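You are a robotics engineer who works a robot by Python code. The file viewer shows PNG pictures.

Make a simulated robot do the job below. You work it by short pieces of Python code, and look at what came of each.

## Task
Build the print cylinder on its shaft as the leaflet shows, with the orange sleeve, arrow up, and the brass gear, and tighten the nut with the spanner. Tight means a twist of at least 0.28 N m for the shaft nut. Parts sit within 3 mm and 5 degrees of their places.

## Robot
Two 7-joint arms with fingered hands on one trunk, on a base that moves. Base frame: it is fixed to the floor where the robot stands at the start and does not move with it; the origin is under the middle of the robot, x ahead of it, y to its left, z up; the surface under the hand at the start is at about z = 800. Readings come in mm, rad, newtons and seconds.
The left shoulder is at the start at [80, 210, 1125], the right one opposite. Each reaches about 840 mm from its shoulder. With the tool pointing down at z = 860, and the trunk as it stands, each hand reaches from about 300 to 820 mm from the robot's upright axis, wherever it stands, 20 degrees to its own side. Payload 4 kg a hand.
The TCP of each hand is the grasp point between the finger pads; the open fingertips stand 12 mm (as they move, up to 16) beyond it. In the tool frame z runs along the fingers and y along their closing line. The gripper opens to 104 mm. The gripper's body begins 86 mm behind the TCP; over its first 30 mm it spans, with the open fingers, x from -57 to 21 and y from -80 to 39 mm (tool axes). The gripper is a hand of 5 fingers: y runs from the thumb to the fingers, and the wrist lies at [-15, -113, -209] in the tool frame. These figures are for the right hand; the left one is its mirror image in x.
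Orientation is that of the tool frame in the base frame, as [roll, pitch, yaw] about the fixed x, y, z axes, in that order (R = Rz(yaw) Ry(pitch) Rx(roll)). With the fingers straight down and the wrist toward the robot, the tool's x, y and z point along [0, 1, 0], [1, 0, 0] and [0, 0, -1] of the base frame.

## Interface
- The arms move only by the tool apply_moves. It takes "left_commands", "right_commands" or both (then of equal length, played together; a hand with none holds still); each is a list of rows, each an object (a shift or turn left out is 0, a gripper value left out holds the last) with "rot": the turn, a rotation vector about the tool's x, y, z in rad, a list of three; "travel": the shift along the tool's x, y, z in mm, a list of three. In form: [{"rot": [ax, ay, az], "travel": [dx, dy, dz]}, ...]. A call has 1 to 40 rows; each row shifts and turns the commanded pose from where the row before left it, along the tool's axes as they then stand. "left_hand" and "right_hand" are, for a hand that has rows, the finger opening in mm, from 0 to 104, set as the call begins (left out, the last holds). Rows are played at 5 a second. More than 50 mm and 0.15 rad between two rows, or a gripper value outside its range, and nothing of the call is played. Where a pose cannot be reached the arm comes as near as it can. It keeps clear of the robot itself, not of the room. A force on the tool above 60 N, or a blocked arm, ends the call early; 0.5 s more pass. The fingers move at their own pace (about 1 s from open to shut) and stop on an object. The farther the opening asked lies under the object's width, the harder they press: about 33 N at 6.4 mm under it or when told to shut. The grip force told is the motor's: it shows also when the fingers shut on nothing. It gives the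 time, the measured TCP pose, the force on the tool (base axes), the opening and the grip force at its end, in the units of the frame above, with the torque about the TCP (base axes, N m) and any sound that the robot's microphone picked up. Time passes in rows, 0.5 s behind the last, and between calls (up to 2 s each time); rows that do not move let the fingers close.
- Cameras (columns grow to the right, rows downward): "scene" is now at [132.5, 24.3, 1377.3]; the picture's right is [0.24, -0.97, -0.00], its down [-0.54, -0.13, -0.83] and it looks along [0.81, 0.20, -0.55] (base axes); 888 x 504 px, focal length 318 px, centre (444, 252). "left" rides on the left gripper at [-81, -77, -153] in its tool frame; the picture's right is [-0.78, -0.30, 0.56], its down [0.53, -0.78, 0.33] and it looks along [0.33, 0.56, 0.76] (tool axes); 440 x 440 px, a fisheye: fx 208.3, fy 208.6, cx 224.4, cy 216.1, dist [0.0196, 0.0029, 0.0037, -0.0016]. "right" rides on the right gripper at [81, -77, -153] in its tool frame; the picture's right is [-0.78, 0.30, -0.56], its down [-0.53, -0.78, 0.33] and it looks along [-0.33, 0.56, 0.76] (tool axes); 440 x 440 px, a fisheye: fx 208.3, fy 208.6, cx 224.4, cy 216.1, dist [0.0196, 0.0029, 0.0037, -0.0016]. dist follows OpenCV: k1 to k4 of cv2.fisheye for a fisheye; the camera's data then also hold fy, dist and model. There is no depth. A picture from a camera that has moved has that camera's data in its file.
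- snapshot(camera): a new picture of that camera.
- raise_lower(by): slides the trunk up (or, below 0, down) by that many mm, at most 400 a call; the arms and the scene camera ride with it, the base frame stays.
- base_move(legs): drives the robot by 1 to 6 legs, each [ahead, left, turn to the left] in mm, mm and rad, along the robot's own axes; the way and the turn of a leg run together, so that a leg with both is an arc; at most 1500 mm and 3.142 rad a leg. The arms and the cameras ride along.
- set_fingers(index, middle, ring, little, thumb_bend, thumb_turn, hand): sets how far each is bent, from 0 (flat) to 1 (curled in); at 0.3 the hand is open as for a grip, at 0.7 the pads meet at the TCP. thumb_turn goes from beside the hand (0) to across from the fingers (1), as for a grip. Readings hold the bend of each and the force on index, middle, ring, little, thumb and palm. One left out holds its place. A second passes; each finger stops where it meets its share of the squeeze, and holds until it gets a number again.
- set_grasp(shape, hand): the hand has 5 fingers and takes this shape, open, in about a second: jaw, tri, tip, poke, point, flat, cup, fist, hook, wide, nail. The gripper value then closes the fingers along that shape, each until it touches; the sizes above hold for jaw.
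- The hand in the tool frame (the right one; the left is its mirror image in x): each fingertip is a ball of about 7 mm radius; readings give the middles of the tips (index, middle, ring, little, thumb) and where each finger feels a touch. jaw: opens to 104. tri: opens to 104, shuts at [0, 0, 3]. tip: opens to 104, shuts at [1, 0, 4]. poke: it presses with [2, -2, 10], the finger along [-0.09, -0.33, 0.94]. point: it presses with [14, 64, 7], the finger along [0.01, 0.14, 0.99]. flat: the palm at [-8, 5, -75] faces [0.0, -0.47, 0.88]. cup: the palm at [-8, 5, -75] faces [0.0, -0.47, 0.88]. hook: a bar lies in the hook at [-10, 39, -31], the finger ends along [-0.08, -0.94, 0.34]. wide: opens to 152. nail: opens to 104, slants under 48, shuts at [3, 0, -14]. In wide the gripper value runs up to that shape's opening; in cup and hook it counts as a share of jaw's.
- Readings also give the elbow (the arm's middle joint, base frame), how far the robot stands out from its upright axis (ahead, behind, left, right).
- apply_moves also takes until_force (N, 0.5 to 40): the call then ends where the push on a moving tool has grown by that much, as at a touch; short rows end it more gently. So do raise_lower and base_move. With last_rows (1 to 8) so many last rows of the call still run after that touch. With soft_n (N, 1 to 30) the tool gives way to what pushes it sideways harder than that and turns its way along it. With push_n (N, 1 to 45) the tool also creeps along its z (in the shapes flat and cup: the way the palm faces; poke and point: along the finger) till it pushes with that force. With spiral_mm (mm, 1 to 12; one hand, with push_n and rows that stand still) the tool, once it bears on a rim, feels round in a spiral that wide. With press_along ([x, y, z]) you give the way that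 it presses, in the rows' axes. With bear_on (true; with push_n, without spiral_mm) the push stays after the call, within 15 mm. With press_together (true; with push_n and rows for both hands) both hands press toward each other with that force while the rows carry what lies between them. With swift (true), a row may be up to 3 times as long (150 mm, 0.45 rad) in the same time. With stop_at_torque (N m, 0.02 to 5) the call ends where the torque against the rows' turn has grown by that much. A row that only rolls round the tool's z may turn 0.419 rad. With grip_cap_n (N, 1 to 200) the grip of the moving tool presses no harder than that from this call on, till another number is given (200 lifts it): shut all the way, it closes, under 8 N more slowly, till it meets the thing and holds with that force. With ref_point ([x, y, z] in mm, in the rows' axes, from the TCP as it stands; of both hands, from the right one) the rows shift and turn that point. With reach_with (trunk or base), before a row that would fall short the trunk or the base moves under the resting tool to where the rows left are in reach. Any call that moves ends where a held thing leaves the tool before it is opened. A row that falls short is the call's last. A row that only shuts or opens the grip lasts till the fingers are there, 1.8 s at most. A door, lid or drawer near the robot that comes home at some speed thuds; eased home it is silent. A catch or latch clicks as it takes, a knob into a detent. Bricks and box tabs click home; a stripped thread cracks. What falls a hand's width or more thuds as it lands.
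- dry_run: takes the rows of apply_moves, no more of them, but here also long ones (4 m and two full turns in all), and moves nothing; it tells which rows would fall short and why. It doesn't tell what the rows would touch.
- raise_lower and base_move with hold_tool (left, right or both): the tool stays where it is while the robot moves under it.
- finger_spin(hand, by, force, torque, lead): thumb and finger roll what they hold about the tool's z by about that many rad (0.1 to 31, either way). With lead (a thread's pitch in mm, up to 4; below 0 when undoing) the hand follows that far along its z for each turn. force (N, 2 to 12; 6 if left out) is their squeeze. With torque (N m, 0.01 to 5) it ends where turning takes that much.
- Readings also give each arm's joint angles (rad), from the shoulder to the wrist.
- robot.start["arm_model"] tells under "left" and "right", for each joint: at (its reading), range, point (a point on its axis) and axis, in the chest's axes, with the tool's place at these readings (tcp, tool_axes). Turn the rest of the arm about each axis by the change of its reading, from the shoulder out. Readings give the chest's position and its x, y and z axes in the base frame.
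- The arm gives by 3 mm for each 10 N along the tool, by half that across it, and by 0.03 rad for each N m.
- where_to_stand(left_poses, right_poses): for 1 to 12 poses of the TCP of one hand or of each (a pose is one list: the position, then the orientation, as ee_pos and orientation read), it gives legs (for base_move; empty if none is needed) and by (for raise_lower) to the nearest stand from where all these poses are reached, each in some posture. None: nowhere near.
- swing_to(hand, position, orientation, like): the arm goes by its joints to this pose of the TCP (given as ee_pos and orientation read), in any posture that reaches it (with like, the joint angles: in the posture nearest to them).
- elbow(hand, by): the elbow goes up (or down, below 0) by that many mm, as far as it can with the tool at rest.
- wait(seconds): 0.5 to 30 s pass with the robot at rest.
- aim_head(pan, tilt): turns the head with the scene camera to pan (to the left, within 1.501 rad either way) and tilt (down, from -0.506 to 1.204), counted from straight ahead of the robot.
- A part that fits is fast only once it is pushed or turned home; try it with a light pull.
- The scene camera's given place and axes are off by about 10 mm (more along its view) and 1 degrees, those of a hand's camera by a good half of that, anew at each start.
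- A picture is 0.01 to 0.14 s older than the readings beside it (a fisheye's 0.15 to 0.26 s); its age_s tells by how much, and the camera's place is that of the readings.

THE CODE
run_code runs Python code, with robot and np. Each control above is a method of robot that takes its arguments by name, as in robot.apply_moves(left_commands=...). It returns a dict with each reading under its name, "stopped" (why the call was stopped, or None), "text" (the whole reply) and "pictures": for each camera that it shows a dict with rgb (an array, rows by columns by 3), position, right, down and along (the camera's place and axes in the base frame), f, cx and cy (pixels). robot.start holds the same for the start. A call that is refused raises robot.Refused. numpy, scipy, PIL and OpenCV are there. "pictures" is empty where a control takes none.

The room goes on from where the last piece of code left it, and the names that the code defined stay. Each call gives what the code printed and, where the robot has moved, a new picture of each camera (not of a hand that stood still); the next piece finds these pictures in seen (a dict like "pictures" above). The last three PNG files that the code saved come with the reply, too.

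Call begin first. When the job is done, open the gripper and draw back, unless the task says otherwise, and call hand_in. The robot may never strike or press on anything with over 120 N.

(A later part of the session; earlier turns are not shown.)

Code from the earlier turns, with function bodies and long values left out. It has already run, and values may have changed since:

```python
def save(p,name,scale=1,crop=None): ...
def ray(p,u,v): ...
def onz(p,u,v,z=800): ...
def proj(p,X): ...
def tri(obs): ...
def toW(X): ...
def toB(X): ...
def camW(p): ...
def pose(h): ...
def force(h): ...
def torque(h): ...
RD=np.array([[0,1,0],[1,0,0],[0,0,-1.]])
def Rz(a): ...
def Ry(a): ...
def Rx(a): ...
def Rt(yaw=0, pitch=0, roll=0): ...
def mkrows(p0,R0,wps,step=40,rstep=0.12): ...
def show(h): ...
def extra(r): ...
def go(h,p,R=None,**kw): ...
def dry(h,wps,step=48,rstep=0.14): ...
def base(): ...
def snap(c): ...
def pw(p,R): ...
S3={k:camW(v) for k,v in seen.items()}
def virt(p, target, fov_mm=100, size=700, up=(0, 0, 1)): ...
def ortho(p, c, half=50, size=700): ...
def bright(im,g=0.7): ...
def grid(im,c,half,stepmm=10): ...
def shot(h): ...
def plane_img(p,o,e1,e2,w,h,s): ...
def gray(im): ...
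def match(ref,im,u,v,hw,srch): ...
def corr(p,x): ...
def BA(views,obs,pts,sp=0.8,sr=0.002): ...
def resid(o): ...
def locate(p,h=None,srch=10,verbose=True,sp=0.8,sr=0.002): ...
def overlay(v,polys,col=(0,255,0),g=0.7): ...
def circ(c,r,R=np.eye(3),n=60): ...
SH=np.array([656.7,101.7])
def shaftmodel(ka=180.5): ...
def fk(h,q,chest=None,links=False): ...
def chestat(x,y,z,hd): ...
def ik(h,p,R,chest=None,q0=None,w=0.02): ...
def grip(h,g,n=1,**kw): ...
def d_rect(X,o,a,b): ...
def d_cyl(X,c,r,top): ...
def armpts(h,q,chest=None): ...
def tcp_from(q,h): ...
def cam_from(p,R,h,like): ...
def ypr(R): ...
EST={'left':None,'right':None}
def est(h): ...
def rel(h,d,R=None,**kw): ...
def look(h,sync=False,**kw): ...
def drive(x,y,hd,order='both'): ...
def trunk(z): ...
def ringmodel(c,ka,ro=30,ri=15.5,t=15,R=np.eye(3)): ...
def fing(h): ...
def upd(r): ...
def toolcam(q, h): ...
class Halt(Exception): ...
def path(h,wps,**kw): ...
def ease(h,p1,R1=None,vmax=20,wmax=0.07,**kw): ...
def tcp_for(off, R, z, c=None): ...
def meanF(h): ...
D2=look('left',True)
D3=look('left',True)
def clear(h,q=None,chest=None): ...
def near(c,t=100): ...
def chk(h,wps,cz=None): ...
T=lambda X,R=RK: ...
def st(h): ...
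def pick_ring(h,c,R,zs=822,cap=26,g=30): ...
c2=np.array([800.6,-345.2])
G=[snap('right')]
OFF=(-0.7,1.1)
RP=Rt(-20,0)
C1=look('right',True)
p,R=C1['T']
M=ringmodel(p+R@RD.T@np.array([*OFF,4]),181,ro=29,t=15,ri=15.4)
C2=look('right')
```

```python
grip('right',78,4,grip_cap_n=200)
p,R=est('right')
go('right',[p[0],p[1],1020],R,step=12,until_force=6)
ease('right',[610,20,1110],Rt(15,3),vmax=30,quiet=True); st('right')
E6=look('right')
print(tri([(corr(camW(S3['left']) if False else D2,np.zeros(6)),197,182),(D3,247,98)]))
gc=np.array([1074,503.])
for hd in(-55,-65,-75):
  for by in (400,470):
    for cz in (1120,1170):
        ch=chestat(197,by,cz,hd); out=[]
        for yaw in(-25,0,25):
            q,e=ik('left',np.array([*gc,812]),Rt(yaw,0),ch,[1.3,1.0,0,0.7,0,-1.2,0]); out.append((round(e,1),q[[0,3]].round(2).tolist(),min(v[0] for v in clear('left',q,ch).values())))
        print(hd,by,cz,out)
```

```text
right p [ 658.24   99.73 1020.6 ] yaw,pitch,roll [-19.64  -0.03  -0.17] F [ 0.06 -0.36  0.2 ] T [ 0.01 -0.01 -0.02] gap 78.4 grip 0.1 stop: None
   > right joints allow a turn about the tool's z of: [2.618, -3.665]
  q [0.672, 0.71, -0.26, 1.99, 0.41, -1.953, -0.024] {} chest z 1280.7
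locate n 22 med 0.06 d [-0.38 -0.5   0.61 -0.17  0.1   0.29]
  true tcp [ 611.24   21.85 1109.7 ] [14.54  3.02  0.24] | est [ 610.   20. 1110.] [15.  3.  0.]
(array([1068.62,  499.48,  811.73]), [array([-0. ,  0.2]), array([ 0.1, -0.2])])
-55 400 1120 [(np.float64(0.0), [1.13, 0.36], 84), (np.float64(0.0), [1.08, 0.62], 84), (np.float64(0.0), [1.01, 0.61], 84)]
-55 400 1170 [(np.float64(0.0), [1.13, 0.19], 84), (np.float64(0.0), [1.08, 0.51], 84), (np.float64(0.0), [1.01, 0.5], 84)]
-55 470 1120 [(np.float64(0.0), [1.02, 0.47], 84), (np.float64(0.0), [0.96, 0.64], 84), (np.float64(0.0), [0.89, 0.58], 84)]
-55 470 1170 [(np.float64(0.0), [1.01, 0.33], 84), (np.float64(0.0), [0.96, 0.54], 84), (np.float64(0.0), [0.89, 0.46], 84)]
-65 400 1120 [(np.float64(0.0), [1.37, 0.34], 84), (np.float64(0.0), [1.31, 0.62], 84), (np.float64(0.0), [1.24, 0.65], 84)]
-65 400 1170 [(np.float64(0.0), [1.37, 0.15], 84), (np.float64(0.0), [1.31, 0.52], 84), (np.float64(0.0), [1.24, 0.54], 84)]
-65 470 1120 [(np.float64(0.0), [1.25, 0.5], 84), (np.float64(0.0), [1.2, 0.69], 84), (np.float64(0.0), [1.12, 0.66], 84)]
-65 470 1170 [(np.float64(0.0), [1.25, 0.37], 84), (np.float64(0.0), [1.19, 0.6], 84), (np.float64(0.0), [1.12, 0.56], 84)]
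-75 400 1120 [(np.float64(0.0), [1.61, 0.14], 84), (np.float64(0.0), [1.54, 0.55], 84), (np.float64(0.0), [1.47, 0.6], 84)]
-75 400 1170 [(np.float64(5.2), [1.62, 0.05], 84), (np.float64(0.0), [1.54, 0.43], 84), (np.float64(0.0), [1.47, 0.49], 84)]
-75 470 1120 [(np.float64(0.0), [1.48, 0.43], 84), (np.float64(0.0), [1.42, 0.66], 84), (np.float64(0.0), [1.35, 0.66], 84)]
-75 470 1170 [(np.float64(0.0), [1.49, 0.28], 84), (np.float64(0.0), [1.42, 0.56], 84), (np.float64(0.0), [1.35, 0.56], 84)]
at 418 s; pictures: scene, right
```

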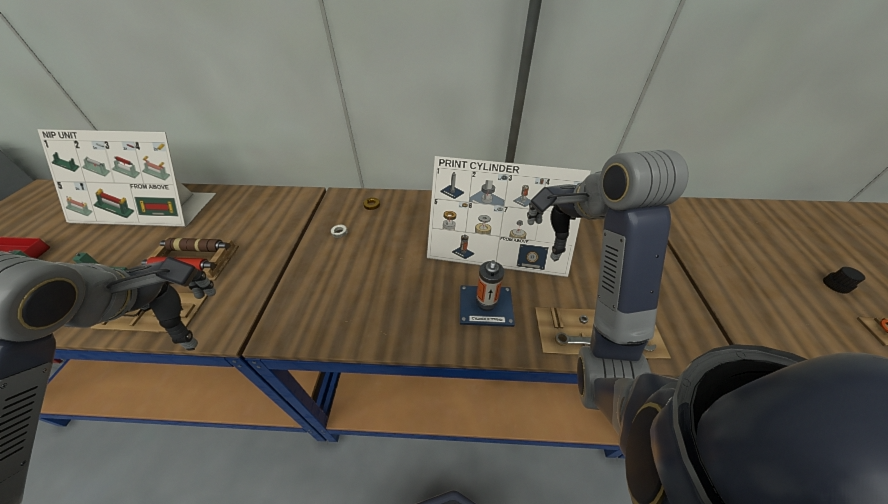

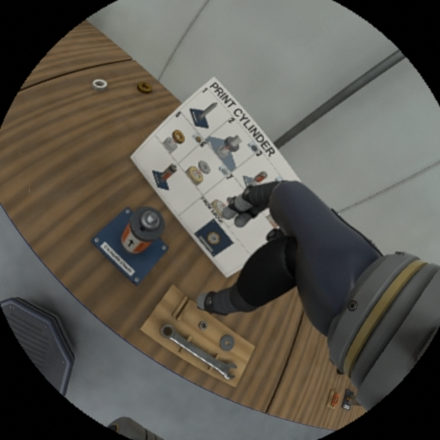

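```python
drive(58,470,-60); show('left'); show('right')
r=upd(robot.aim_head(pan=0.85,tilt=0.7))
ease('left',[760,520,1070],Rt(-10,0),vmax=35,wmax=.12); st('left')
drive(197,470,-60)
ease('left',[1030,520,1060],Rt(-5,0),vmax=30); st('left')
trunk(1150); show('left'); st('left'); st('right')
ease('left',[1050,525,870],Rt(-5,0),tail=3); st('left')
F1=look('left')
gc=np.array([1069,500.])
save(grid(bright(ortho(F1,[*gc,814],45,900),0.6),gc,45),'a.png')
```

```text
stopped None
base (array([  54.37,  471.79, 1279.7 ]), np.float64(-59.95420647570096))
left p [ 518.98  195.72 1101.6 ] yaw,pitch,roll [-59.46  -0.03   0.06] F [-0.56  0.3  -0.2 ] T [ 0.01  0.01 -0.01] gap 82.1 grip 0.1 stop: None
right p [   0.85  -99.21 1108.8 ] yaw,pitch,roll [-65.09   3.13   0.29] F [-0.78 -0.05  0.1 ] T [-0.03 -0.01  0.01] gap 78.4 grip 0.0 stop: None
left p [ 759.88  517.97 1070.5 ] yaw,pitch,roll [-9.96 -0.03  0.11] F [ 0.56 -0.3  -0.5 ] T [-0.06  0.    0.02] gap 82.1 grip 0.1 stop: None
   > left joints allow a turn about the tool's z of: [2.094, -0.873]
  q [1.642, 0.869, -0.677, 1.658, 0.565, -1.639, 0.145] {} chest z 1279.8
stopped None
base (array([ 197.13,  469.5 , 1279.5 ]), np.float64(-59.90138734593087))
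left p [1029.75  519.68 1058.4 ] yaw,pitch,roll [-4.97  0.32 -0.17] F [-0.28  0.15 -0.1 ] T [ 0.04 -0.    0.03] gap 82.1 grip 0.1 stop: None
   > left joints allow a turn about the tool's z of: [1.047, -1.571]
  q [1.428, 1.11, -0.637, 1.052, 0.543, -1.34, 0.126] {} chest z 1280.7
base (array([ 195.75,  470.54, 1149.9 ]), np.float64(-59.91384724920498)) None
left p [1028.12  519.52  929.9 ] yaw,pitch,roll [-4.97  0.32 -0.17] F [-0.78  0.1  -0.4 ] T [ 0.    0.01 -0.03] gap 82.1 grip 0.0 stop: None
  q [1.429, 1.112, -0.642, 1.056, 0.546, -1.34, 0.131] {} chest z 1149.9
  q [0.672, 0.709, -0.262, 1.988, 0.408, -1.951, -0.024] {} chest z 1149.9
left p [1051.42  524.66  869.  ] yaw,pitch,roll [-4.92 -0.38 -0.11] F [ 0.14 -0.15 -0.4 ] T [-0.02 -0.02  0.  ] gap 82.1 grip 0.0 stop: None
   > left_mean force: [-0.13, 0.01, 0.23]
   > right_mean force: [-0.17, 0.12, 0.15]
   > left joints allow a turn about the tool's z of: [0.873, -1.396]
  q [1.384, 1.077, -0.637, 0.871, 0.532, -1.166, 0.066] {} chest z 1149.8
locate: too few 0
  true tcp [1051.18  525.88  869.15] [-4.9  -0.25 -0.11] | est [1050.  525.  870.] [-5. -0.  0.]
at 439 s; pictures: scene, right, left, a.png
```

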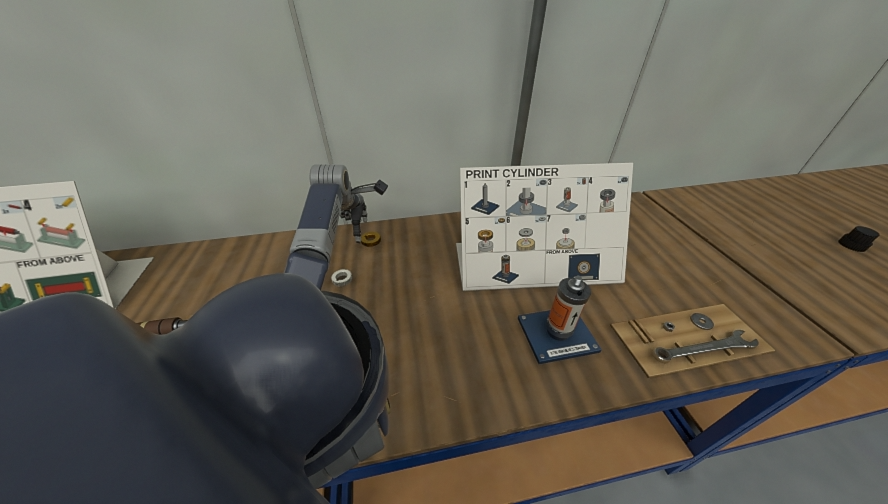

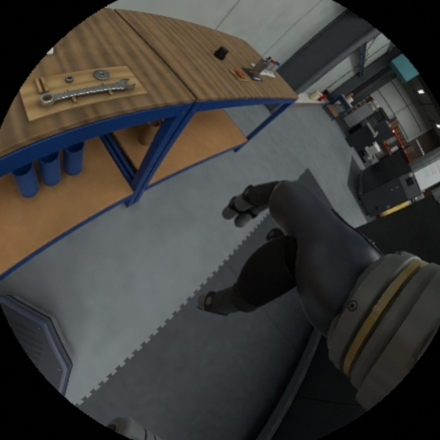

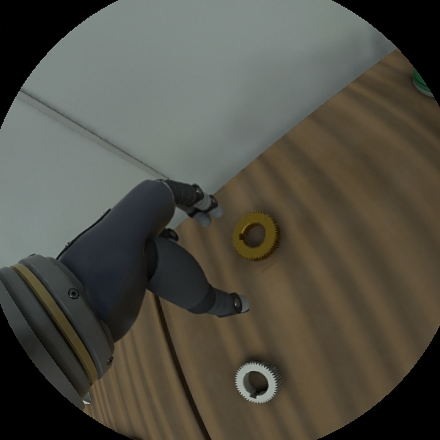

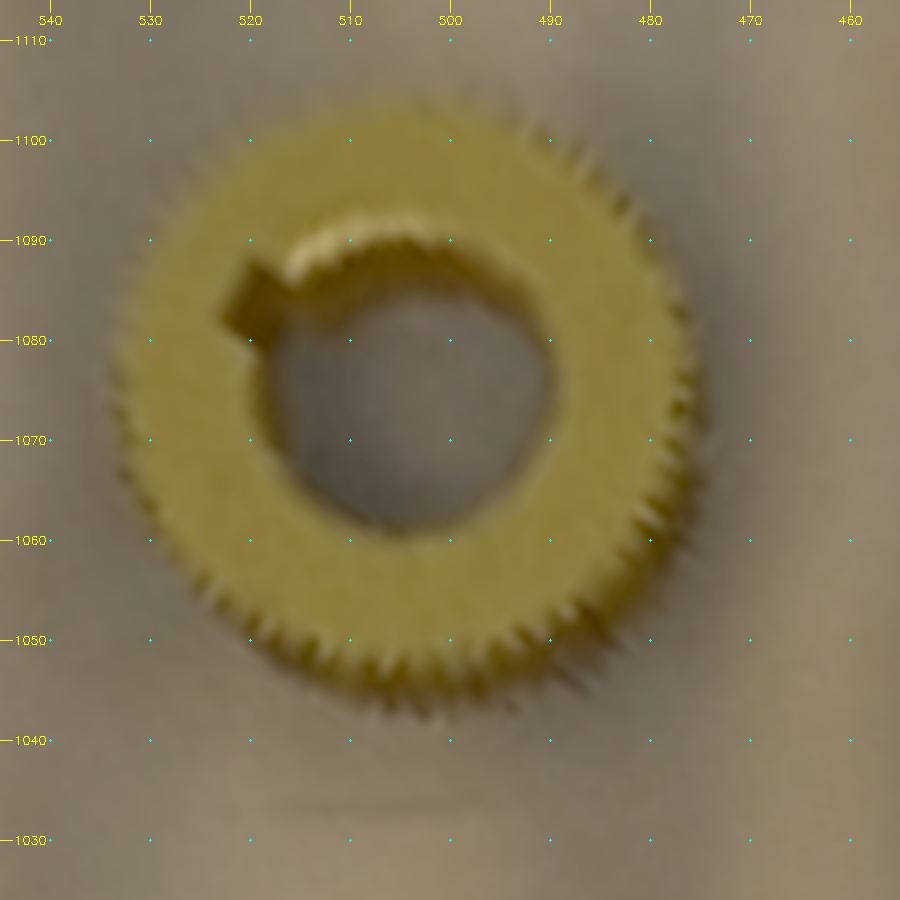

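```python
EST['left']=(np.array([1051.3,525.2,869.1]),Rt(-4.9,-0.3,-0.1))
gc=np.array([1076.2,505.0])
chk('left',[([*gc,850],Rt(-20,0)),([*gc,812],Rt(-20,0)),([1000,460,822],Rt(-5,0)),([930,440,822],Rt(10,0)),([900,450,812],Rt(35,0)),([900,450,812],Rt(-45,0))])
ease('left',[*gc,845],Rt(-20,0),hand=76,tail=3); st('left')
F2=look('left')
M=ringmodel([*gc,812.5],59.5,ro=29,t=12)
save(np.hstack([overlay(virt(a,[*gc,810],90,600),M) for a in (F1,F2,D3)]),'a.png')
```

```text
[1076.  505.  850.] 0.0 [ 1.28  1.18 -0.56  0.54  0.73 -1.03 -0.35] {}
[1076.  505.  812.] 0.0 [ 1.26  1.15 -0.56  0.46  0.74 -0.94 -0.41] {'bench': (83, 'hand')}
[1000  460  822] 0.0 [ 1.31  0.84 -0.6   1.12  0.31 -1.2   0.21] {'bench': (78, 'upper'), 'leaf': (87, 'cam')}
[930 440 822] 0.0 [ 1.28  0.64 -0.63  1.45  0.03 -1.42  0.58] {'bench': (41, 'upper'), 'leaf': (59, 'cam')}
[900 450 812] 0.0 [ 1.18  0.6  -0.62  1.47 -0.22 -1.64  1.01] {'bench': (34, 'upper'), 'leaf': (44, 'cam')}
[900 450 812] 0.0 [ 1.45  0.62 -0.51  1.39  0.69 -1.41 -0.62] {'bench': (38, 'upper')}
left p [1074.72  505.4   844.1 ] yaw,pitch,roll [-19.93   0.21   0.46] F [-0.33  0.65  0.  ] T [ 0.02  0.02 -0.01] gap 74.9 grip 0.0 stop: None
   > left_mean force: [0.15, -0.29, -0.07]
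   > right_mean force: [0.01, -0.13, 0.15]
   > left joints allow a turn about the tool's z of: [0.349, -1.396]
  q [1.297, 1.157, -0.586, 0.579, 0.73, -1.028, -0.34] {} chest z 1149.8
locate: too few 0
  true tcp [1075.02  504.97  845.18] [-20.09   0.13   0.54] | est [1076.2  505.   845. ] [-20.  -0.   0.]
at 441 s; pictures: scene, left, a.png
```

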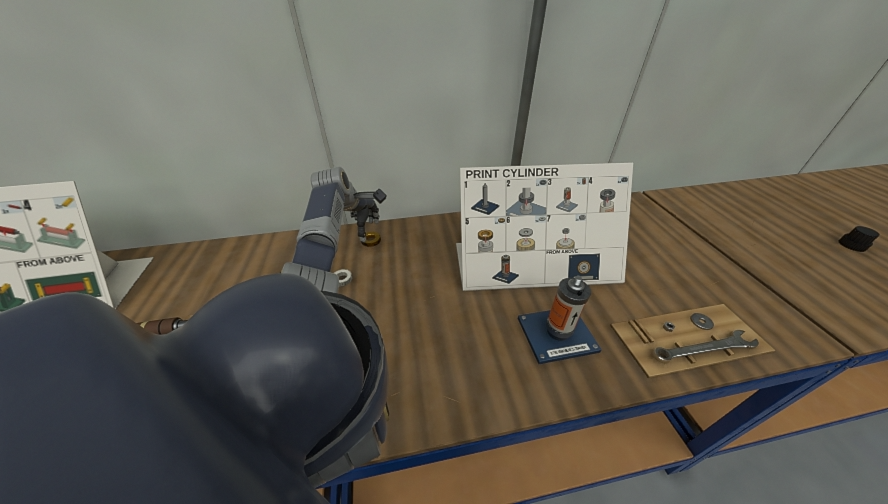

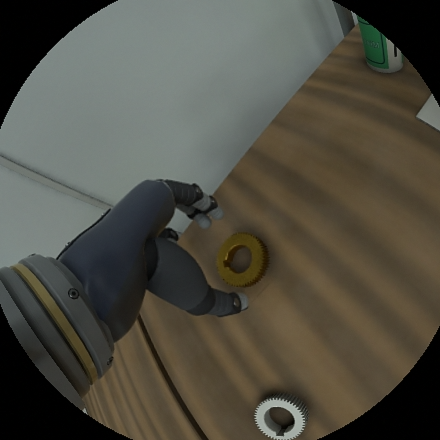

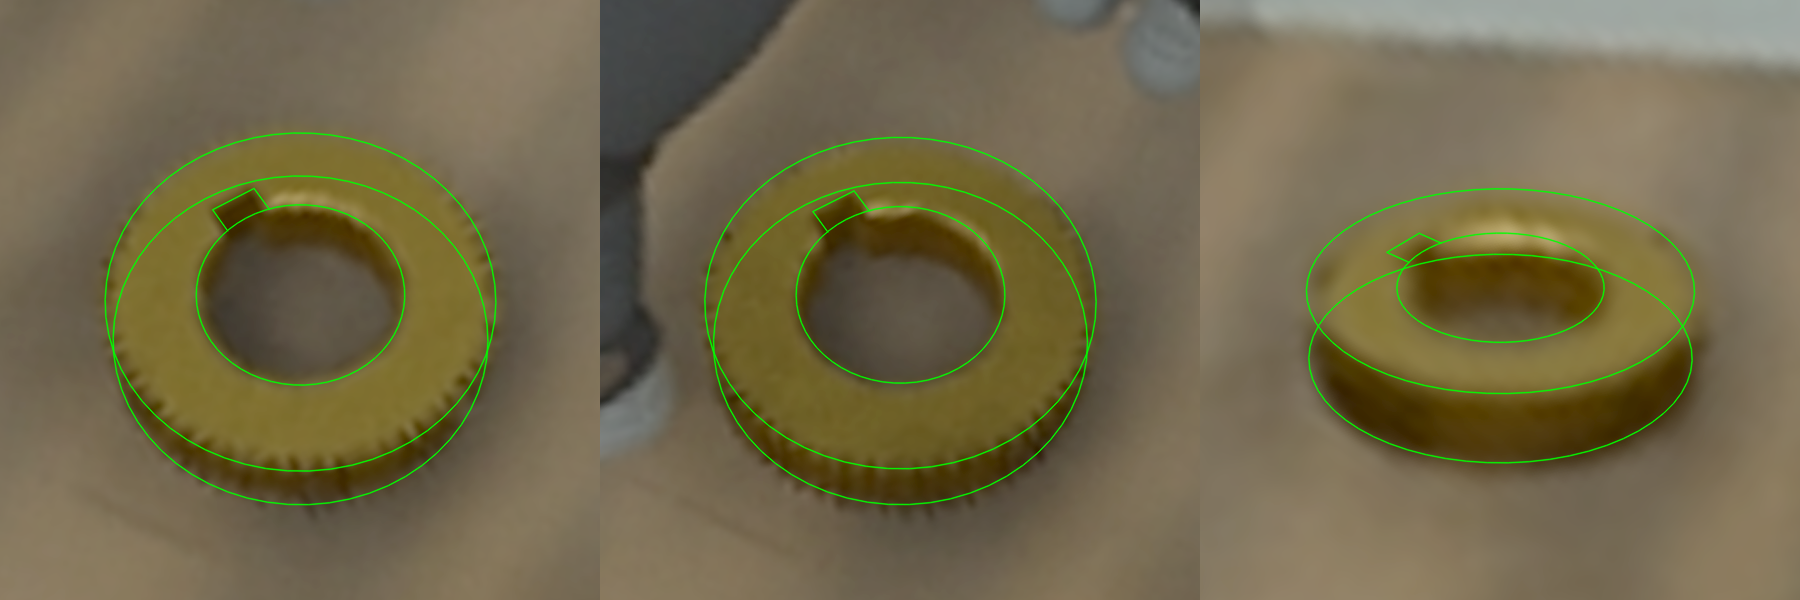

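```python
print('white',onz(F1,256.5,381.5,813))
EST['left']=(np.array([1075,505.2,844.7]),Rt(-20,0.15,0.5))
gc=np.array([1076.0,504.7])
pick_ring('left',gc,Rt(-20,0))
rel('left',[0,0,10],step=3,tail=3); fing('left')
G=[snap('left')]
ease('left',[1000,465,835],Rt(-10,0),vmax=12); st('left')
r=upd(robot.raise_lower(by=90,hold_tool='left')); EST['left']=None; show('left'); st('left'); assert not r['stopped']
chk('left',[([800,470,825],Rt(45,0)),([800,470,812],Rt(-45,0))])
G.append(snap('left'))
save(np.hstack([grid(bright(ortho(toolcam(b,'left'),[0,0,2],45,720),0.55),[0,0],45,5) for b in G]),'a.png')
```

```text
white [924.13 578.73 813.  ]
left p [1076.36  503.51  811.  ] yaw,pitch,roll [-19.98  -0.03  -0.06] F [-0.2   0.36  1.1 ] T [ 0.01 -0.06  0.02] gap 75.1 grip 0.1 stop: stopped in row 9 (left hand): the force on the tool changed by as much as was asked; the commanded pose now lies on the row's line, as far along as the tool got
   > left_touch: [-, [11.9, 45.8, 11.7], -, -, -]
   > left joints allow a turn about the tool's z of: [0.349, -1.222]
   > stopped in row 9 (left hand): the force on the tool changed by as much as was asked; the commanded pose now lies on the row's line, as far along as the tool got
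left p [1076.87  503.98  812.1 ] yaw,pitch,roll [-19.87  -0.26   0.  ] F [0.08 0.35 0.3 ] T [0.   0.04 0.  ] gap 44.8 grip 25.7 stop: None
  forces [13.2, 13.0, 0.1, 0.0, 25.9, 0.0] tips [[-9.1, 31.7, 3.8], [8.8, 30.8, 4.1], [-0.3, -34.7, 2.8]] touch [[-7.5, 27.2, 4.5], [8.1, 27.3, 3.1], None, None, [0.4, -30.1, 3.0]]
left p [1075.57  503.04  820.8 ] yaw,pitch,roll [-19.87  -0.26   0.  ] F [-0.36 -0.06 -1.9 ] T [-0.01 -0.01  0.03] gap 44.8 grip 26.1 stop: None
   > left_mean force: [0.05, -0.17, -1.67]
   > left_touch: [[-7.9, 26.7, 4.5], [8.3, 27.4, 3.9], -, -, [-0.6, -30.2, 2.6]]
   > right_mean force: [0.02, -0.11, 0.35]
   > left joints allow a turn about the tool's z of: [0.349, -1.222]
  forces [13.2, 13.0, 0.0, 0.0, 26.0, 0.0] tips [[-9.1, 31.7, 3.8], [8.8, 30.8, 4.1], [-0.3, -34.7, 2.8]] touch [[-7.9, 26.7, 4.5], [8.3, 27.4, 3.9], None, None, [-0.6, -30.2, 2.6]]
left p [998.73 464.49 836.  ] yaw,pitch,roll [-10.59   0.15  -0.23] F [-0.13  0.43 -2.3 ] T [-0.   -0.03  0.  ] gap 44.7 grip 25.9 stop: None
   > left_touch: [[-8.6, 26.6, 3.5], [8.4, 27.3, 4.0], -, -, [0.2, -29.6, 3.5]]
   > left joints allow a turn about the tool's z of: [1.222, -1.745]
  q [1.374, 0.866, -0.642, 1.145, 0.44, -1.216, 0.096] {'bench': (84, 'upper')} chest z 1149.3
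left p [999.11 465.25 834.7 ] yaw,pitch,roll [-10.59   0.15  -0.23] F [ 0.86  0.26 -1.8 ] T [ 0.02  0.01 -0.03] gap 44.7 grip 25.7 stop: None
  q [1.365, 0.77, -0.689, 0.981, 0.424, -0.969, 0.065] {} chest z 1239.1
[800 470 825] 0.0 [ 1.31  0.2  -0.72  1.67 -0.48 -1.59  1.18] {'bench': (87, 'upper')}
[800 470 812] 0.0 [ 1.69  0.18 -0.55  1.62  0.58 -1.35 -0.87] {'bench': (84, 'hand')}
at 453 s; pictures: scene, right, left, a.png
```

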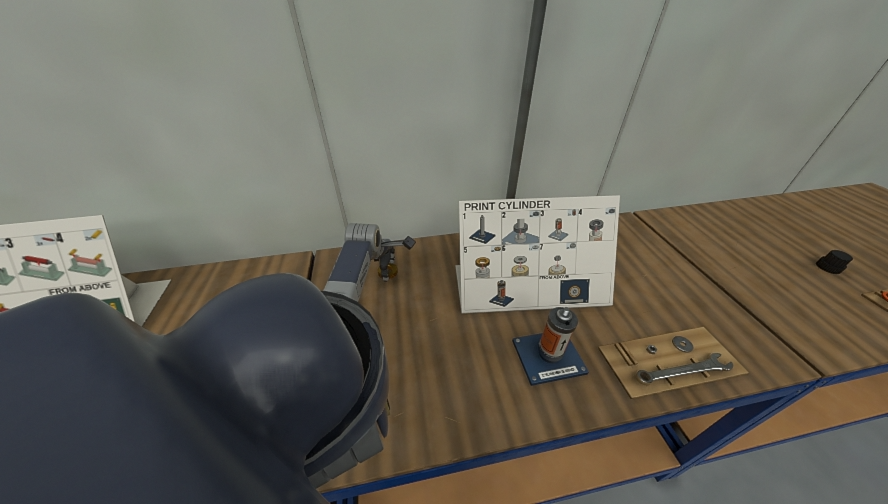

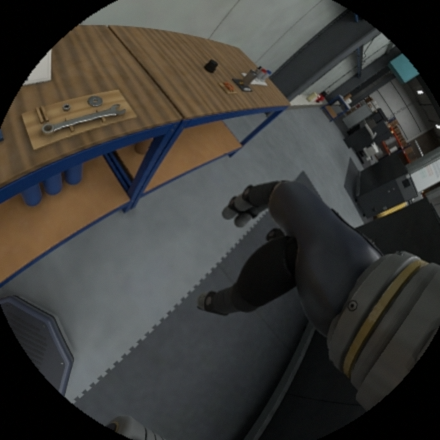

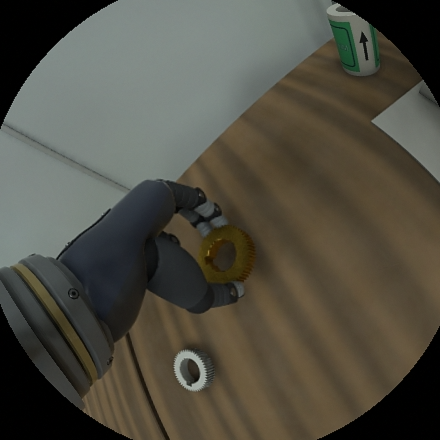

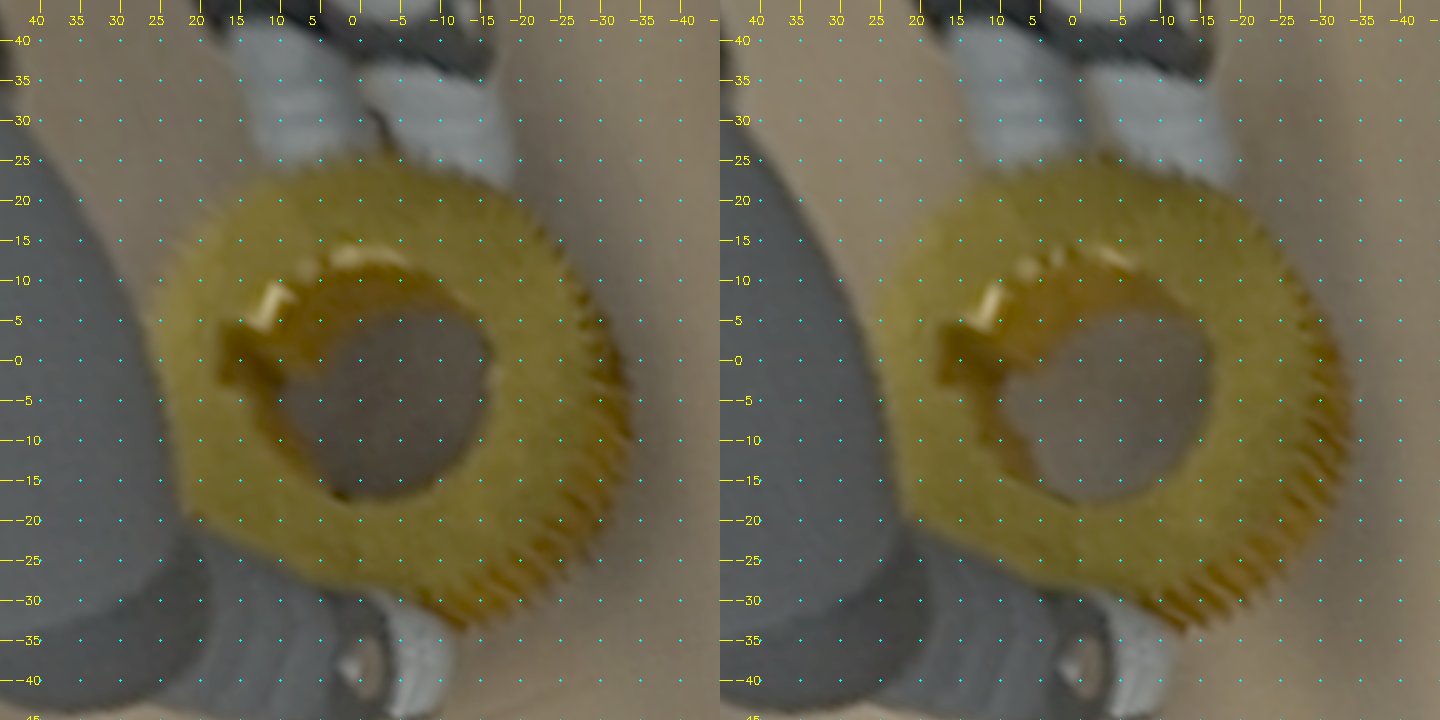

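```python
ease('left',[810,470,830],Rt(0,0),vmax=14); st('left')
ease('left',[810,470,822],Rt(55,0),vmax=14); st('left')
r=go('left',[810,470,807],Rt(55,0),step=1,until_force=4)
grip('left',76,4,grip_cap_n=200)
go('left',[810,470,850],Rt(55,0),step=10,quiet=True)
ease('left',[810,470,850],Rt(-35,0),wmax=0.12,tail=3); st('left')
F3=look('left',True)
save(grid(bright(ortho(F3,[810,470,813],45,720),0.6),[810,470],45,5),'a.png')
```

```text
left p [810.9 468.9 831.9] yaw,pitch,roll [ 0.47  0.03 -0.06] F [-0.57 -0.12 -2.6 ] T [-0.04  0.   -0.01] gap 44.7 grip 25.5 stop: None
   > left_touch: [[-7.9, 27.2, 3.7], [7.8, 27.0, 3.9], -, -, [-0.3, -30.4, 1.9]]
   > left joints allow a turn about the tool's z of: [3.665, -1.571]
  q [1.532, 0.068, -0.599, 1.794, -0.042, -1.208, 0.136] {} chest z 1240.7
left p [811.43 470.09 822.7 ] yaw,pitch,roll [55.13  0.03  0.23] F [-0.29 -0.13 -1.7 ] T [ 0.02  0.04 -0.02] gap 44.7 grip 26.3 stop: None
   > left_touch: [[-7.9, 26.6, 4.3], [8.0, 26.8, 4.6], -, -, [-0.2, -30.5, 2.8]]
   > left joints allow a turn about the tool's z of: [4.538, -2.269]
  q [1.216, 0.29, -0.667, 1.567, -0.466, -1.695, 1.361] {'bench': (90, 'upper'), 'leaf': (89, 'cam')} chest z 1240.4
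left p [809.64 469.36 811.7 ] yaw,pitch,roll [55.13 -0.09  0.23] F [-0.21  0.22 -0.4 ] T [-0.05 -0.02  0.03] gap 44.7 grip 26.0 stop: stopped in row 14 (left hand): the force on the tool changed by as much as was asked; the commanded pose now lies on the row's line, as far along as the tool got
   > left_touch: [[-8.3, 26.9, 3.2], [8.0, 26.3, 4.2], -, -, [-0.2, -29.7, 3.5]]
   > left joints allow a turn about the tool's z of: [4.538, -0.698]
   > stopped in row 14 (left hand): the force on the tool changed by as much as was asked; the commanded pose now lies on the row's line, as far along as the tool got
left p [808.74 470.03 848.9 ] yaw,pitch,roll [-34.6    0.03   0.11] F [ 0.1   1.06 -0.8 ] T [-0.02  0.01  0.01] gap 76.2 grip 0.0 stop: None
   > left_mean force: [0.13, -0.47, -0.14]
   > right_mean force: [-0.32, -0.14, 0.37]
   > left joints allow a turn about the tool's z of: [2.967, -2.094]
  q [1.581, 0.195, -0.466, 1.733, 0.473, -1.379, -0.623] {'bench': (90, 'upper')} chest z 1240.4
locate: too few 3
  true tcp [809.96 470.05 850.29] [-34.76  -0.06   0.24] | est [810. 470. 850.] [-35.  -0.   0.]
at 474 s; pictures: scene, left, a.png
```

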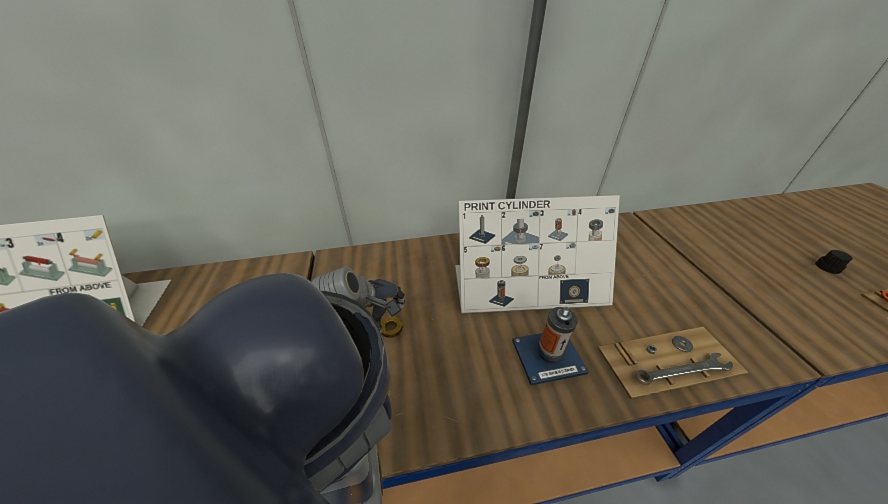

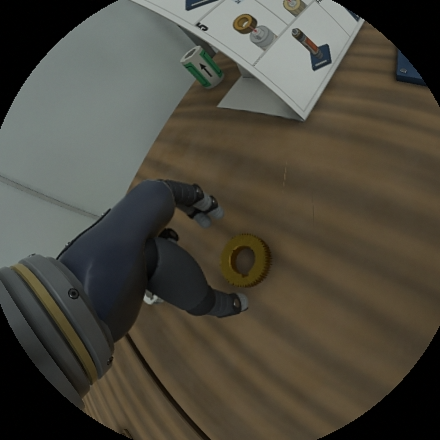

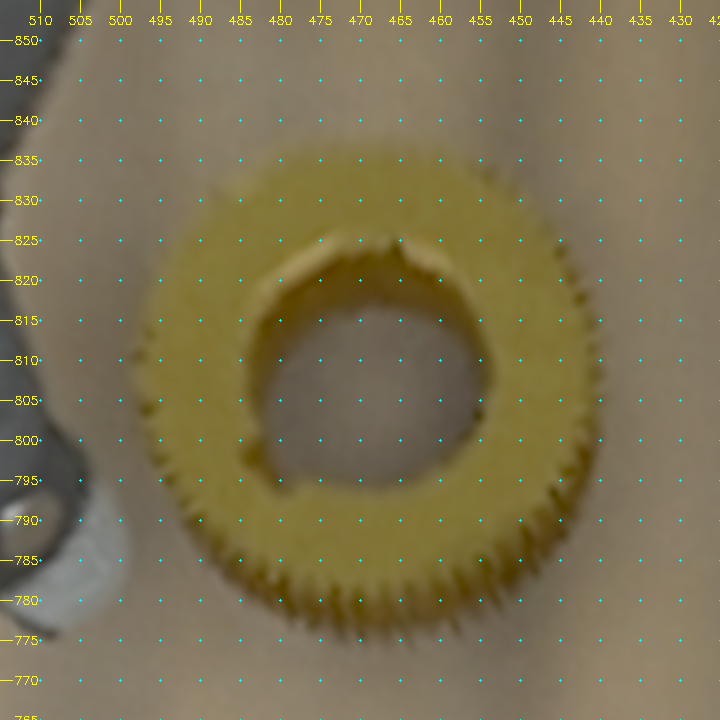

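```python
EST['left']=(np.array([809.6,470.0,849.8]),Rt(-34.8,0,0.15))
pick_ring('left',np.array([809.0,468.8]),Rt(-35,0))
rel('left',[0,0,10],step=3,tail=3); fing('left')
G=[snap('left')]
ease('left',[830,420,1020],Rt(-20,0),vmax=14); st('left'); fing('left')
trunk(1280)
drive(60,170,-60)
show('left')
r=upd(robot.base_move(legs=[[0,0,float(np.radians(20))]],hold_tool='left')); EST['left']=EST['right']=None; extra(r); show('left'); st('left'); print(base())
G.append(snap('left'))
r=upd(robot.aim_head(pan=0.5,tilt=0.75))
save(np.hstack([grid(bright(ortho(toolcam(b,'left'),[0,0,1.5],45,720),0.55),[0,0],45,5) for b in G]),'a.png')
```

```text
left p [809.54 468.59 811.  ] yaw,pitch,roll [-35.17   0.21  -0.17] F [-0.34  0.36  0.5 ] T [-0.04 -0.07  0.04] gap 76.1 grip 0.1 stop: stopped in row 10 (left hand): the force on the tool changed by as much as was asked; the commanded pose now lies on the row's line, as far along as the tool got
   > left_touch: [-, [13.1, 45.1, 11.6], -, -, -]
   > left joints allow a turn about the tool's z of: [2.967, -2.269]
   > stopped in row 10 (left hand): the force on the tool changed by as much as was asked; the commanded pose now lies on the row's line, as far along as the tool got
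left p [809.55 466.68 811.8 ] yaw,pitch,roll [-35.17   0.09  -0.17] F [-0.   -0.14 -0.1 ] T [ 0.06  0.01 -0.02] gap 45.6 grip 26.0 stop: None
  forces [12.9, 13.3, 0.1, 0.0, 25.8, 0.1] tips [[-9.2, 31.6, 4.3], [9.2, 31.9, 3.8], [-0.2, -34.4, 3.1]] touch [[-8.2, 28.1, 4.1], [8.4, 27.8, 3.9], None, None, [0.8, -28.7, 2.7]]
left p [810.1  468.43 820.8 ] yaw,pitch,roll [-35.17   0.09  -0.29] F [ 0.42 -0.15 -1.8 ] T [-0.03  0.03  0.01] gap 45.1 grip 25.7 stop: None
   > left_mean force: [-0.03, 0.19, -2.09]
   > left_touch: [[-8.3, 28.4, 4.3], [8.5, 29.1, 3.7], -, -, [0.9, -30.0, 2.7]]
   > right_mean force: [0.13, 0.02, 0.09]
   > left joints allow a turn about the tool's z of: [2.967, -2.269]
  forces [12.8, 12.7, 0.0, 0.0, 26.1, 0.0] tips [[-9.2, 31.6, 4.3], [9.2, 31.9, 3.8], [0.6, -33.6, 3.0]] touch [[-8.3, 28.4, 4.3], [8.5, 29.1, 3.7], None, None, [0.9, -30.0, 2.7]]
left p [ 830.24  422.45 1020.7 ] yaw,pitch,roll [-20.1    0.38   0.17] F [ 0.02  0.57 -2.2 ] T [-0.01  0.02  0.  ] gap 44.8 grip 25.6 stop: None
   > left_touch: [[-7.9, 28.3, 4.5], [6.8, 27.9, 3.8], -, -, [0.0, -28.9, 2.6]]
   > left joints allow a turn about the tool's z of: [3.316, -0.698]
  q [1.307, 0.623, -0.445, 1.923, 0.358, -1.805, 0.054] {} chest z 1240.6
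  forces [13.9, 13.5, 0.1, 0.1, 26.2, 0.0] tips [[-8.5, 30.9, 4.5], [7.7, 32.7, 4.5], [0.5, -33.6, 2.6]] touch [[-7.9, 28.3, 4.5], [6.8, 27.9, 3.8], None, None, [0.0, -28.9, 2.6]]
   > left_touch: [[-7.8, 27.8, 4.1], [6.5, 27.6, 3.8], -, -, [-0.4, -29.2, 2.8]]
base (array([ 197.1 ,  470.85, 1277.8 ]), np.float64(-59.91384724920498)) None
   > left_touch: [[-7.8, 27.9, 4.0], [6.6, 27.8, 3.9], -, -, [0.2, -28.9, 3.3]]
stopped None
base (array([  59.42,  168.7 , 1278.5 ]), np.float64(-59.81936577621707))
left p [ 694.25  120.25 1059.9 ] yaw,pitch,roll [-19.99   0.32   0.17] F [ 0.5   0.06 -1.5 ] T [0.04 0.03 0.03] gap 44.8 grip 25.8 stop: None
   > left_touch: [[-8.5, 27.7, 4.2], [8.3, 28.5, 4.2], -, -, [0.3, -29.1, 2.9]]
left p [ 694.95  122.   1061.4 ] yaw,pitch,roll [-19.99   0.49   0.06] F [-0.15 -0.14 -2.3 ] T [ 0.05  0.02 -0.02] gap 44.9 grip 25.7 stop: None
  q [0.86, 0.761, -0.625, 1.766, 0.346, -1.71, 0.29] {} chest z 1279.0
(array([  62.14,  169.75, 1279.  ]), np.float64(-39.855179852453205))
at 495 s; pictures: scene, right, left, a.png
```

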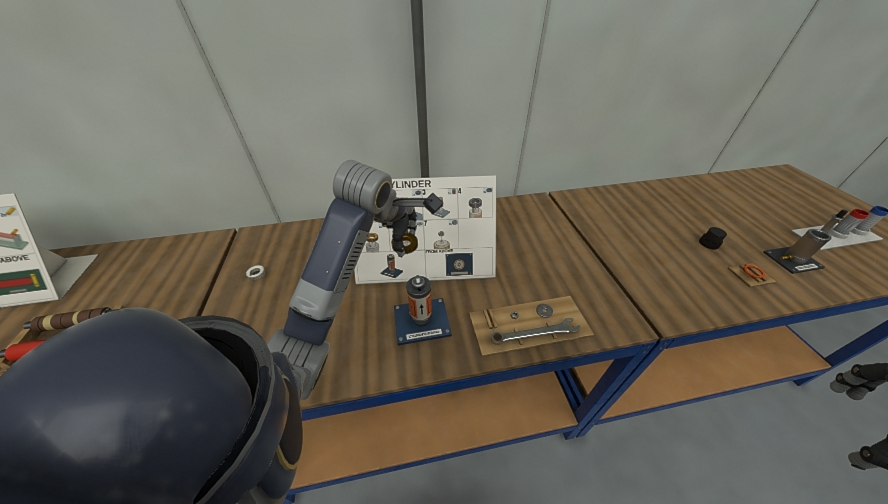

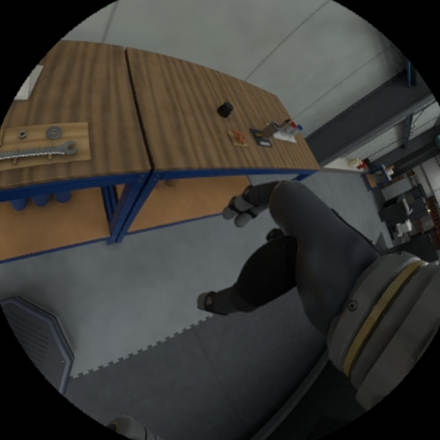

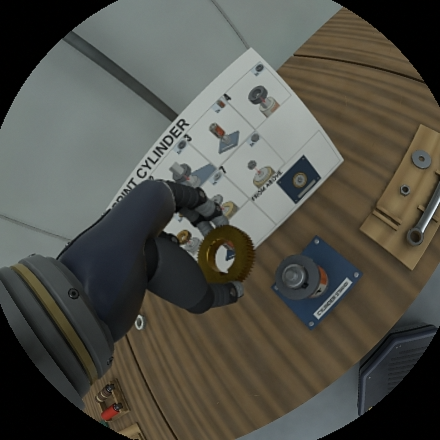

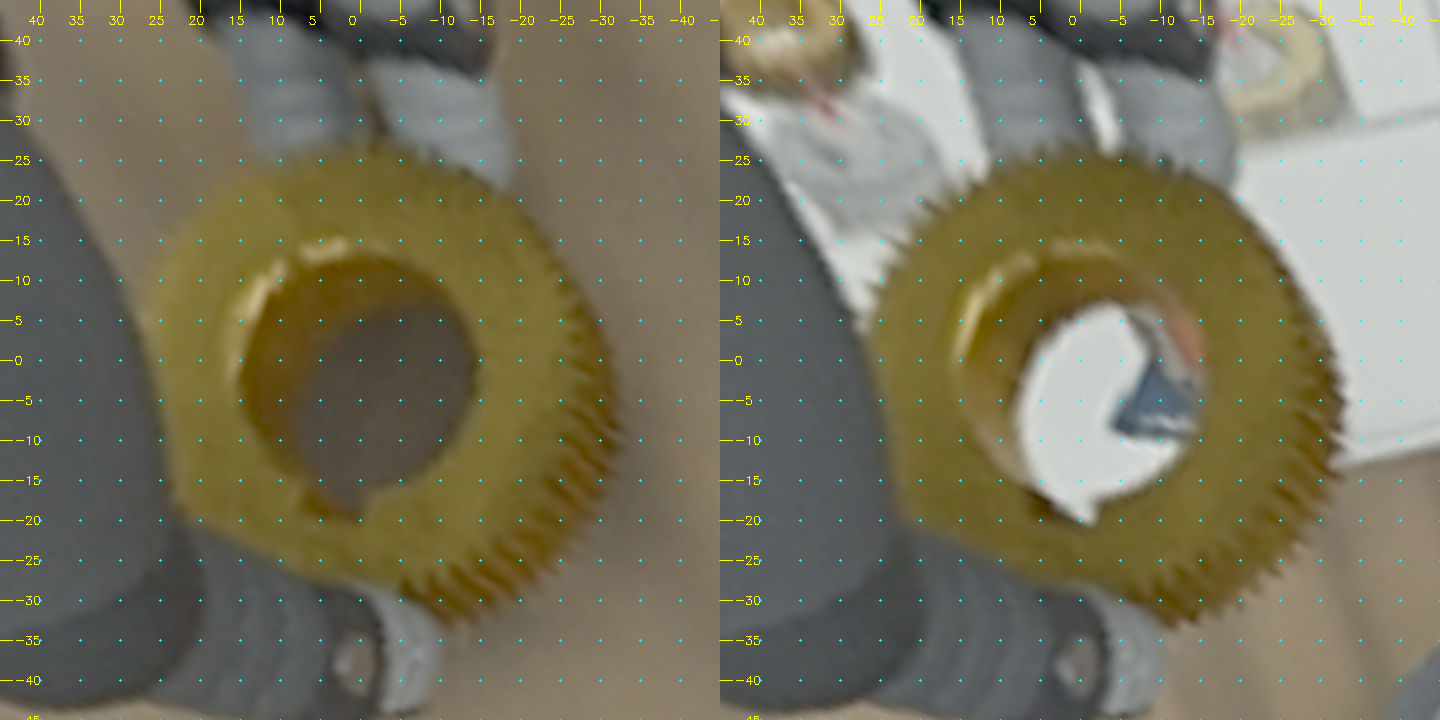

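```python
OFF=(-1.7,-0.5); RP=Rt(11,0)
chk('left',[(tcp_for(OFF,RP,z),RP) for z in(1040,960)])
ease('left',tcp_for(OFF,RP,1030),RP,vmax=16,quiet=True)
ease('left',tcp_for(OFF,RP,1000),RP,vmax=12,tail=2); st('left')
C1=look('left',True)
go('left',tcp_for(OFF,RP,982),RP,step=5,tail=2,until_force=4)
C1=look('left',True)
p,R=C1['T']; M=ringmodel(p+R@RD.T@np.array([*OFF,1.5]),181,ro=28.5,t=13,ri=15.4)
save(overlay(virt(C1,[*SH,975],90,900),M+shaftmodel()[:1]+shaftmodel()[4:],g=0.55),'a.png')
```

```text
[ 658.  103. 1040.] 0.0 [ 0.65  0.71 -0.7   1.79 -0.06 -1.94  0.87] {}
[658. 103. 960.] 0.0 [ 0.72  0.51 -0.77  1.72 -0.17 -1.7   0.9 ] {'shaft': (51, 'hand')}
left p [658.57 101.42 998.6 ] yaw,pitch,roll [10.9   0.21 -0.06] F [-0.3  -0.56 -2.4 ] T [-0.02 -0.01  0.01] gap 44.6 grip 25.5 stop: None
   > left_mean force: [-0.02, -0.02, -2.05]
   > left_touch: [[-7.8, 27.5, 4.3], [7.5, 28.0, 4.5], -, -, [0.8, -29.6, 2.6]]
   > right_mean force: [-0.29, 0.14, -0.35]
   > left joints allow a turn about the tool's z of: [4.014, -0.349]
  q [0.695, 0.595, -0.749, 1.777, -0.117, -1.819, 0.878] {'shaft': (91, 'hand')} chest z 1279.1
locate n 27 med 0.03 d [-1.06 -0.63 -0.17  0.09  0.12  0.09]
  true tcp [658.74 102.45 998.5 ] [10.8   0.08  0.03] | est [ 658.27  102.52 1000.  ] [11. -0.  0.]
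left p [656.46 101.77 982.2 ] yaw,pitch,roll [11.3   0.09 -0.06] F [-1.   -0.25 -1.8 ] T [-0.01 -0.01 -0.01] gap 44.6 grip 25.9 stop: None
   > left_mean force: [0.16, -0.04, -1.71]
   > left_touch: [[-8.0, 26.5, 3.6], [8.0, 28.4, 4.7], -, -, [1.8, -28.5, 3.1]]
   > right_mean force: [-0.23, -0.06, 0.23]
   > left joints allow a turn about the tool's z of: [4.014, -0.524]
locate n 26 med 0.03 d [-0.42 -0.06 -0.07  0.01  0.08 -0.03]
  true tcp [657.7  102.11 982.58] [11.3   0.02  0.01] | est [658.27 102.52 982.  ] [11. -0.  0.]
at 502 s; pictures: scene, left, a.png
```

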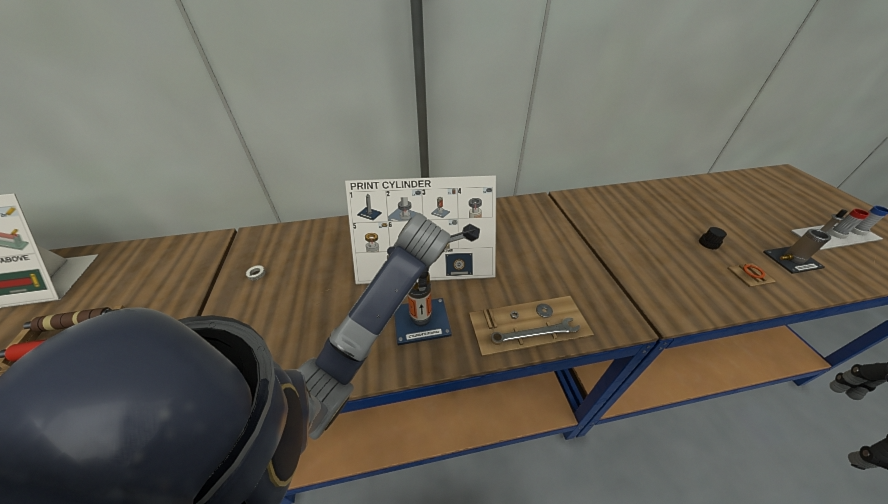

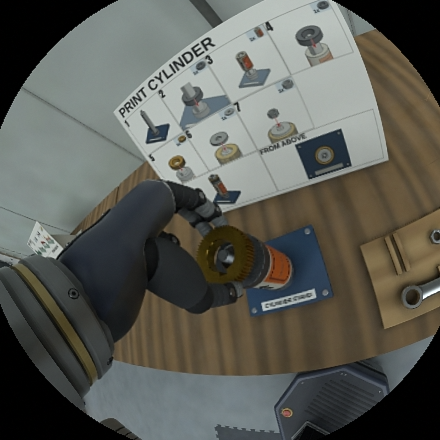

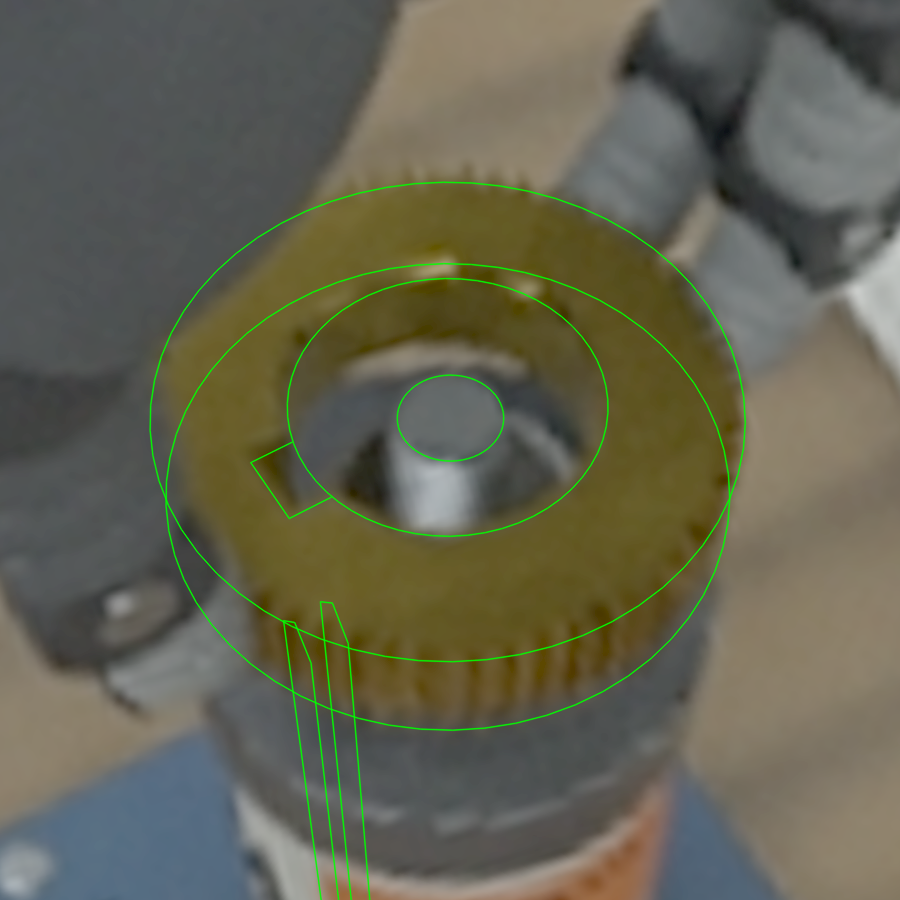

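```python
OFF=(-1.3,-0.2)
r=go('left',tcp_for(OFF,RP,957),RP,step=1.2,until_force=6,tail=2); fing('left')
C2=look('left')
save(overlay(virt(C2,[*SH,960],100,800),shaftmodel()[:1],g=0.55),'a.png')
```

```text
left p [658.27 100.87 963.  ] yaw,pitch,roll [11.3   0.09 -0.06] F [-0.17 -0.99 -0.8 ] T [-0.01 -0.01  0.03] gap 44.4 grip 26.4 stop: stopped in row 18 (left hand): the force on the tool changed by as much as was asked; the commanded pose now lies on the row's line, as far along as the tool got
   > left_touch: [[-8.0, 26.6, 3.8], [6.6, 28.4, 3.7], -, -, [-0.4, -29.3, 3.4]]
   > left joints allow a turn about the tool's z of: [4.014, -0.524]
   > stopped in row 18 (left hand): the force on the tool changed by as much as was asked; the commanded pose now lies on the row's line, as far along as the tool got
  forces [13.1, 13.8, 0.1, 0.0, 26.2, 0.0] tips [[-8.4, 31.1, 4.1], [8.2, 32.3, 3.7], [1.1, -34.4, 3.2]] touch [[-8.0, 26.6, 3.8], [6.6, 28.4, 3.7], None, None, [-0.4, -29.3, 3.4]]
locate n 26 med 0.03 d [-0.21  0.19 -1.51 -0.06  0.05  0.04]
  true tcp [658.21 101.55 964.65] [11.28 -0.02  0.01] | est [658.27 100.87 963.  ] [11.3   0.09 -0.06]
at 506 s; pictures: scene, left, a.png
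```

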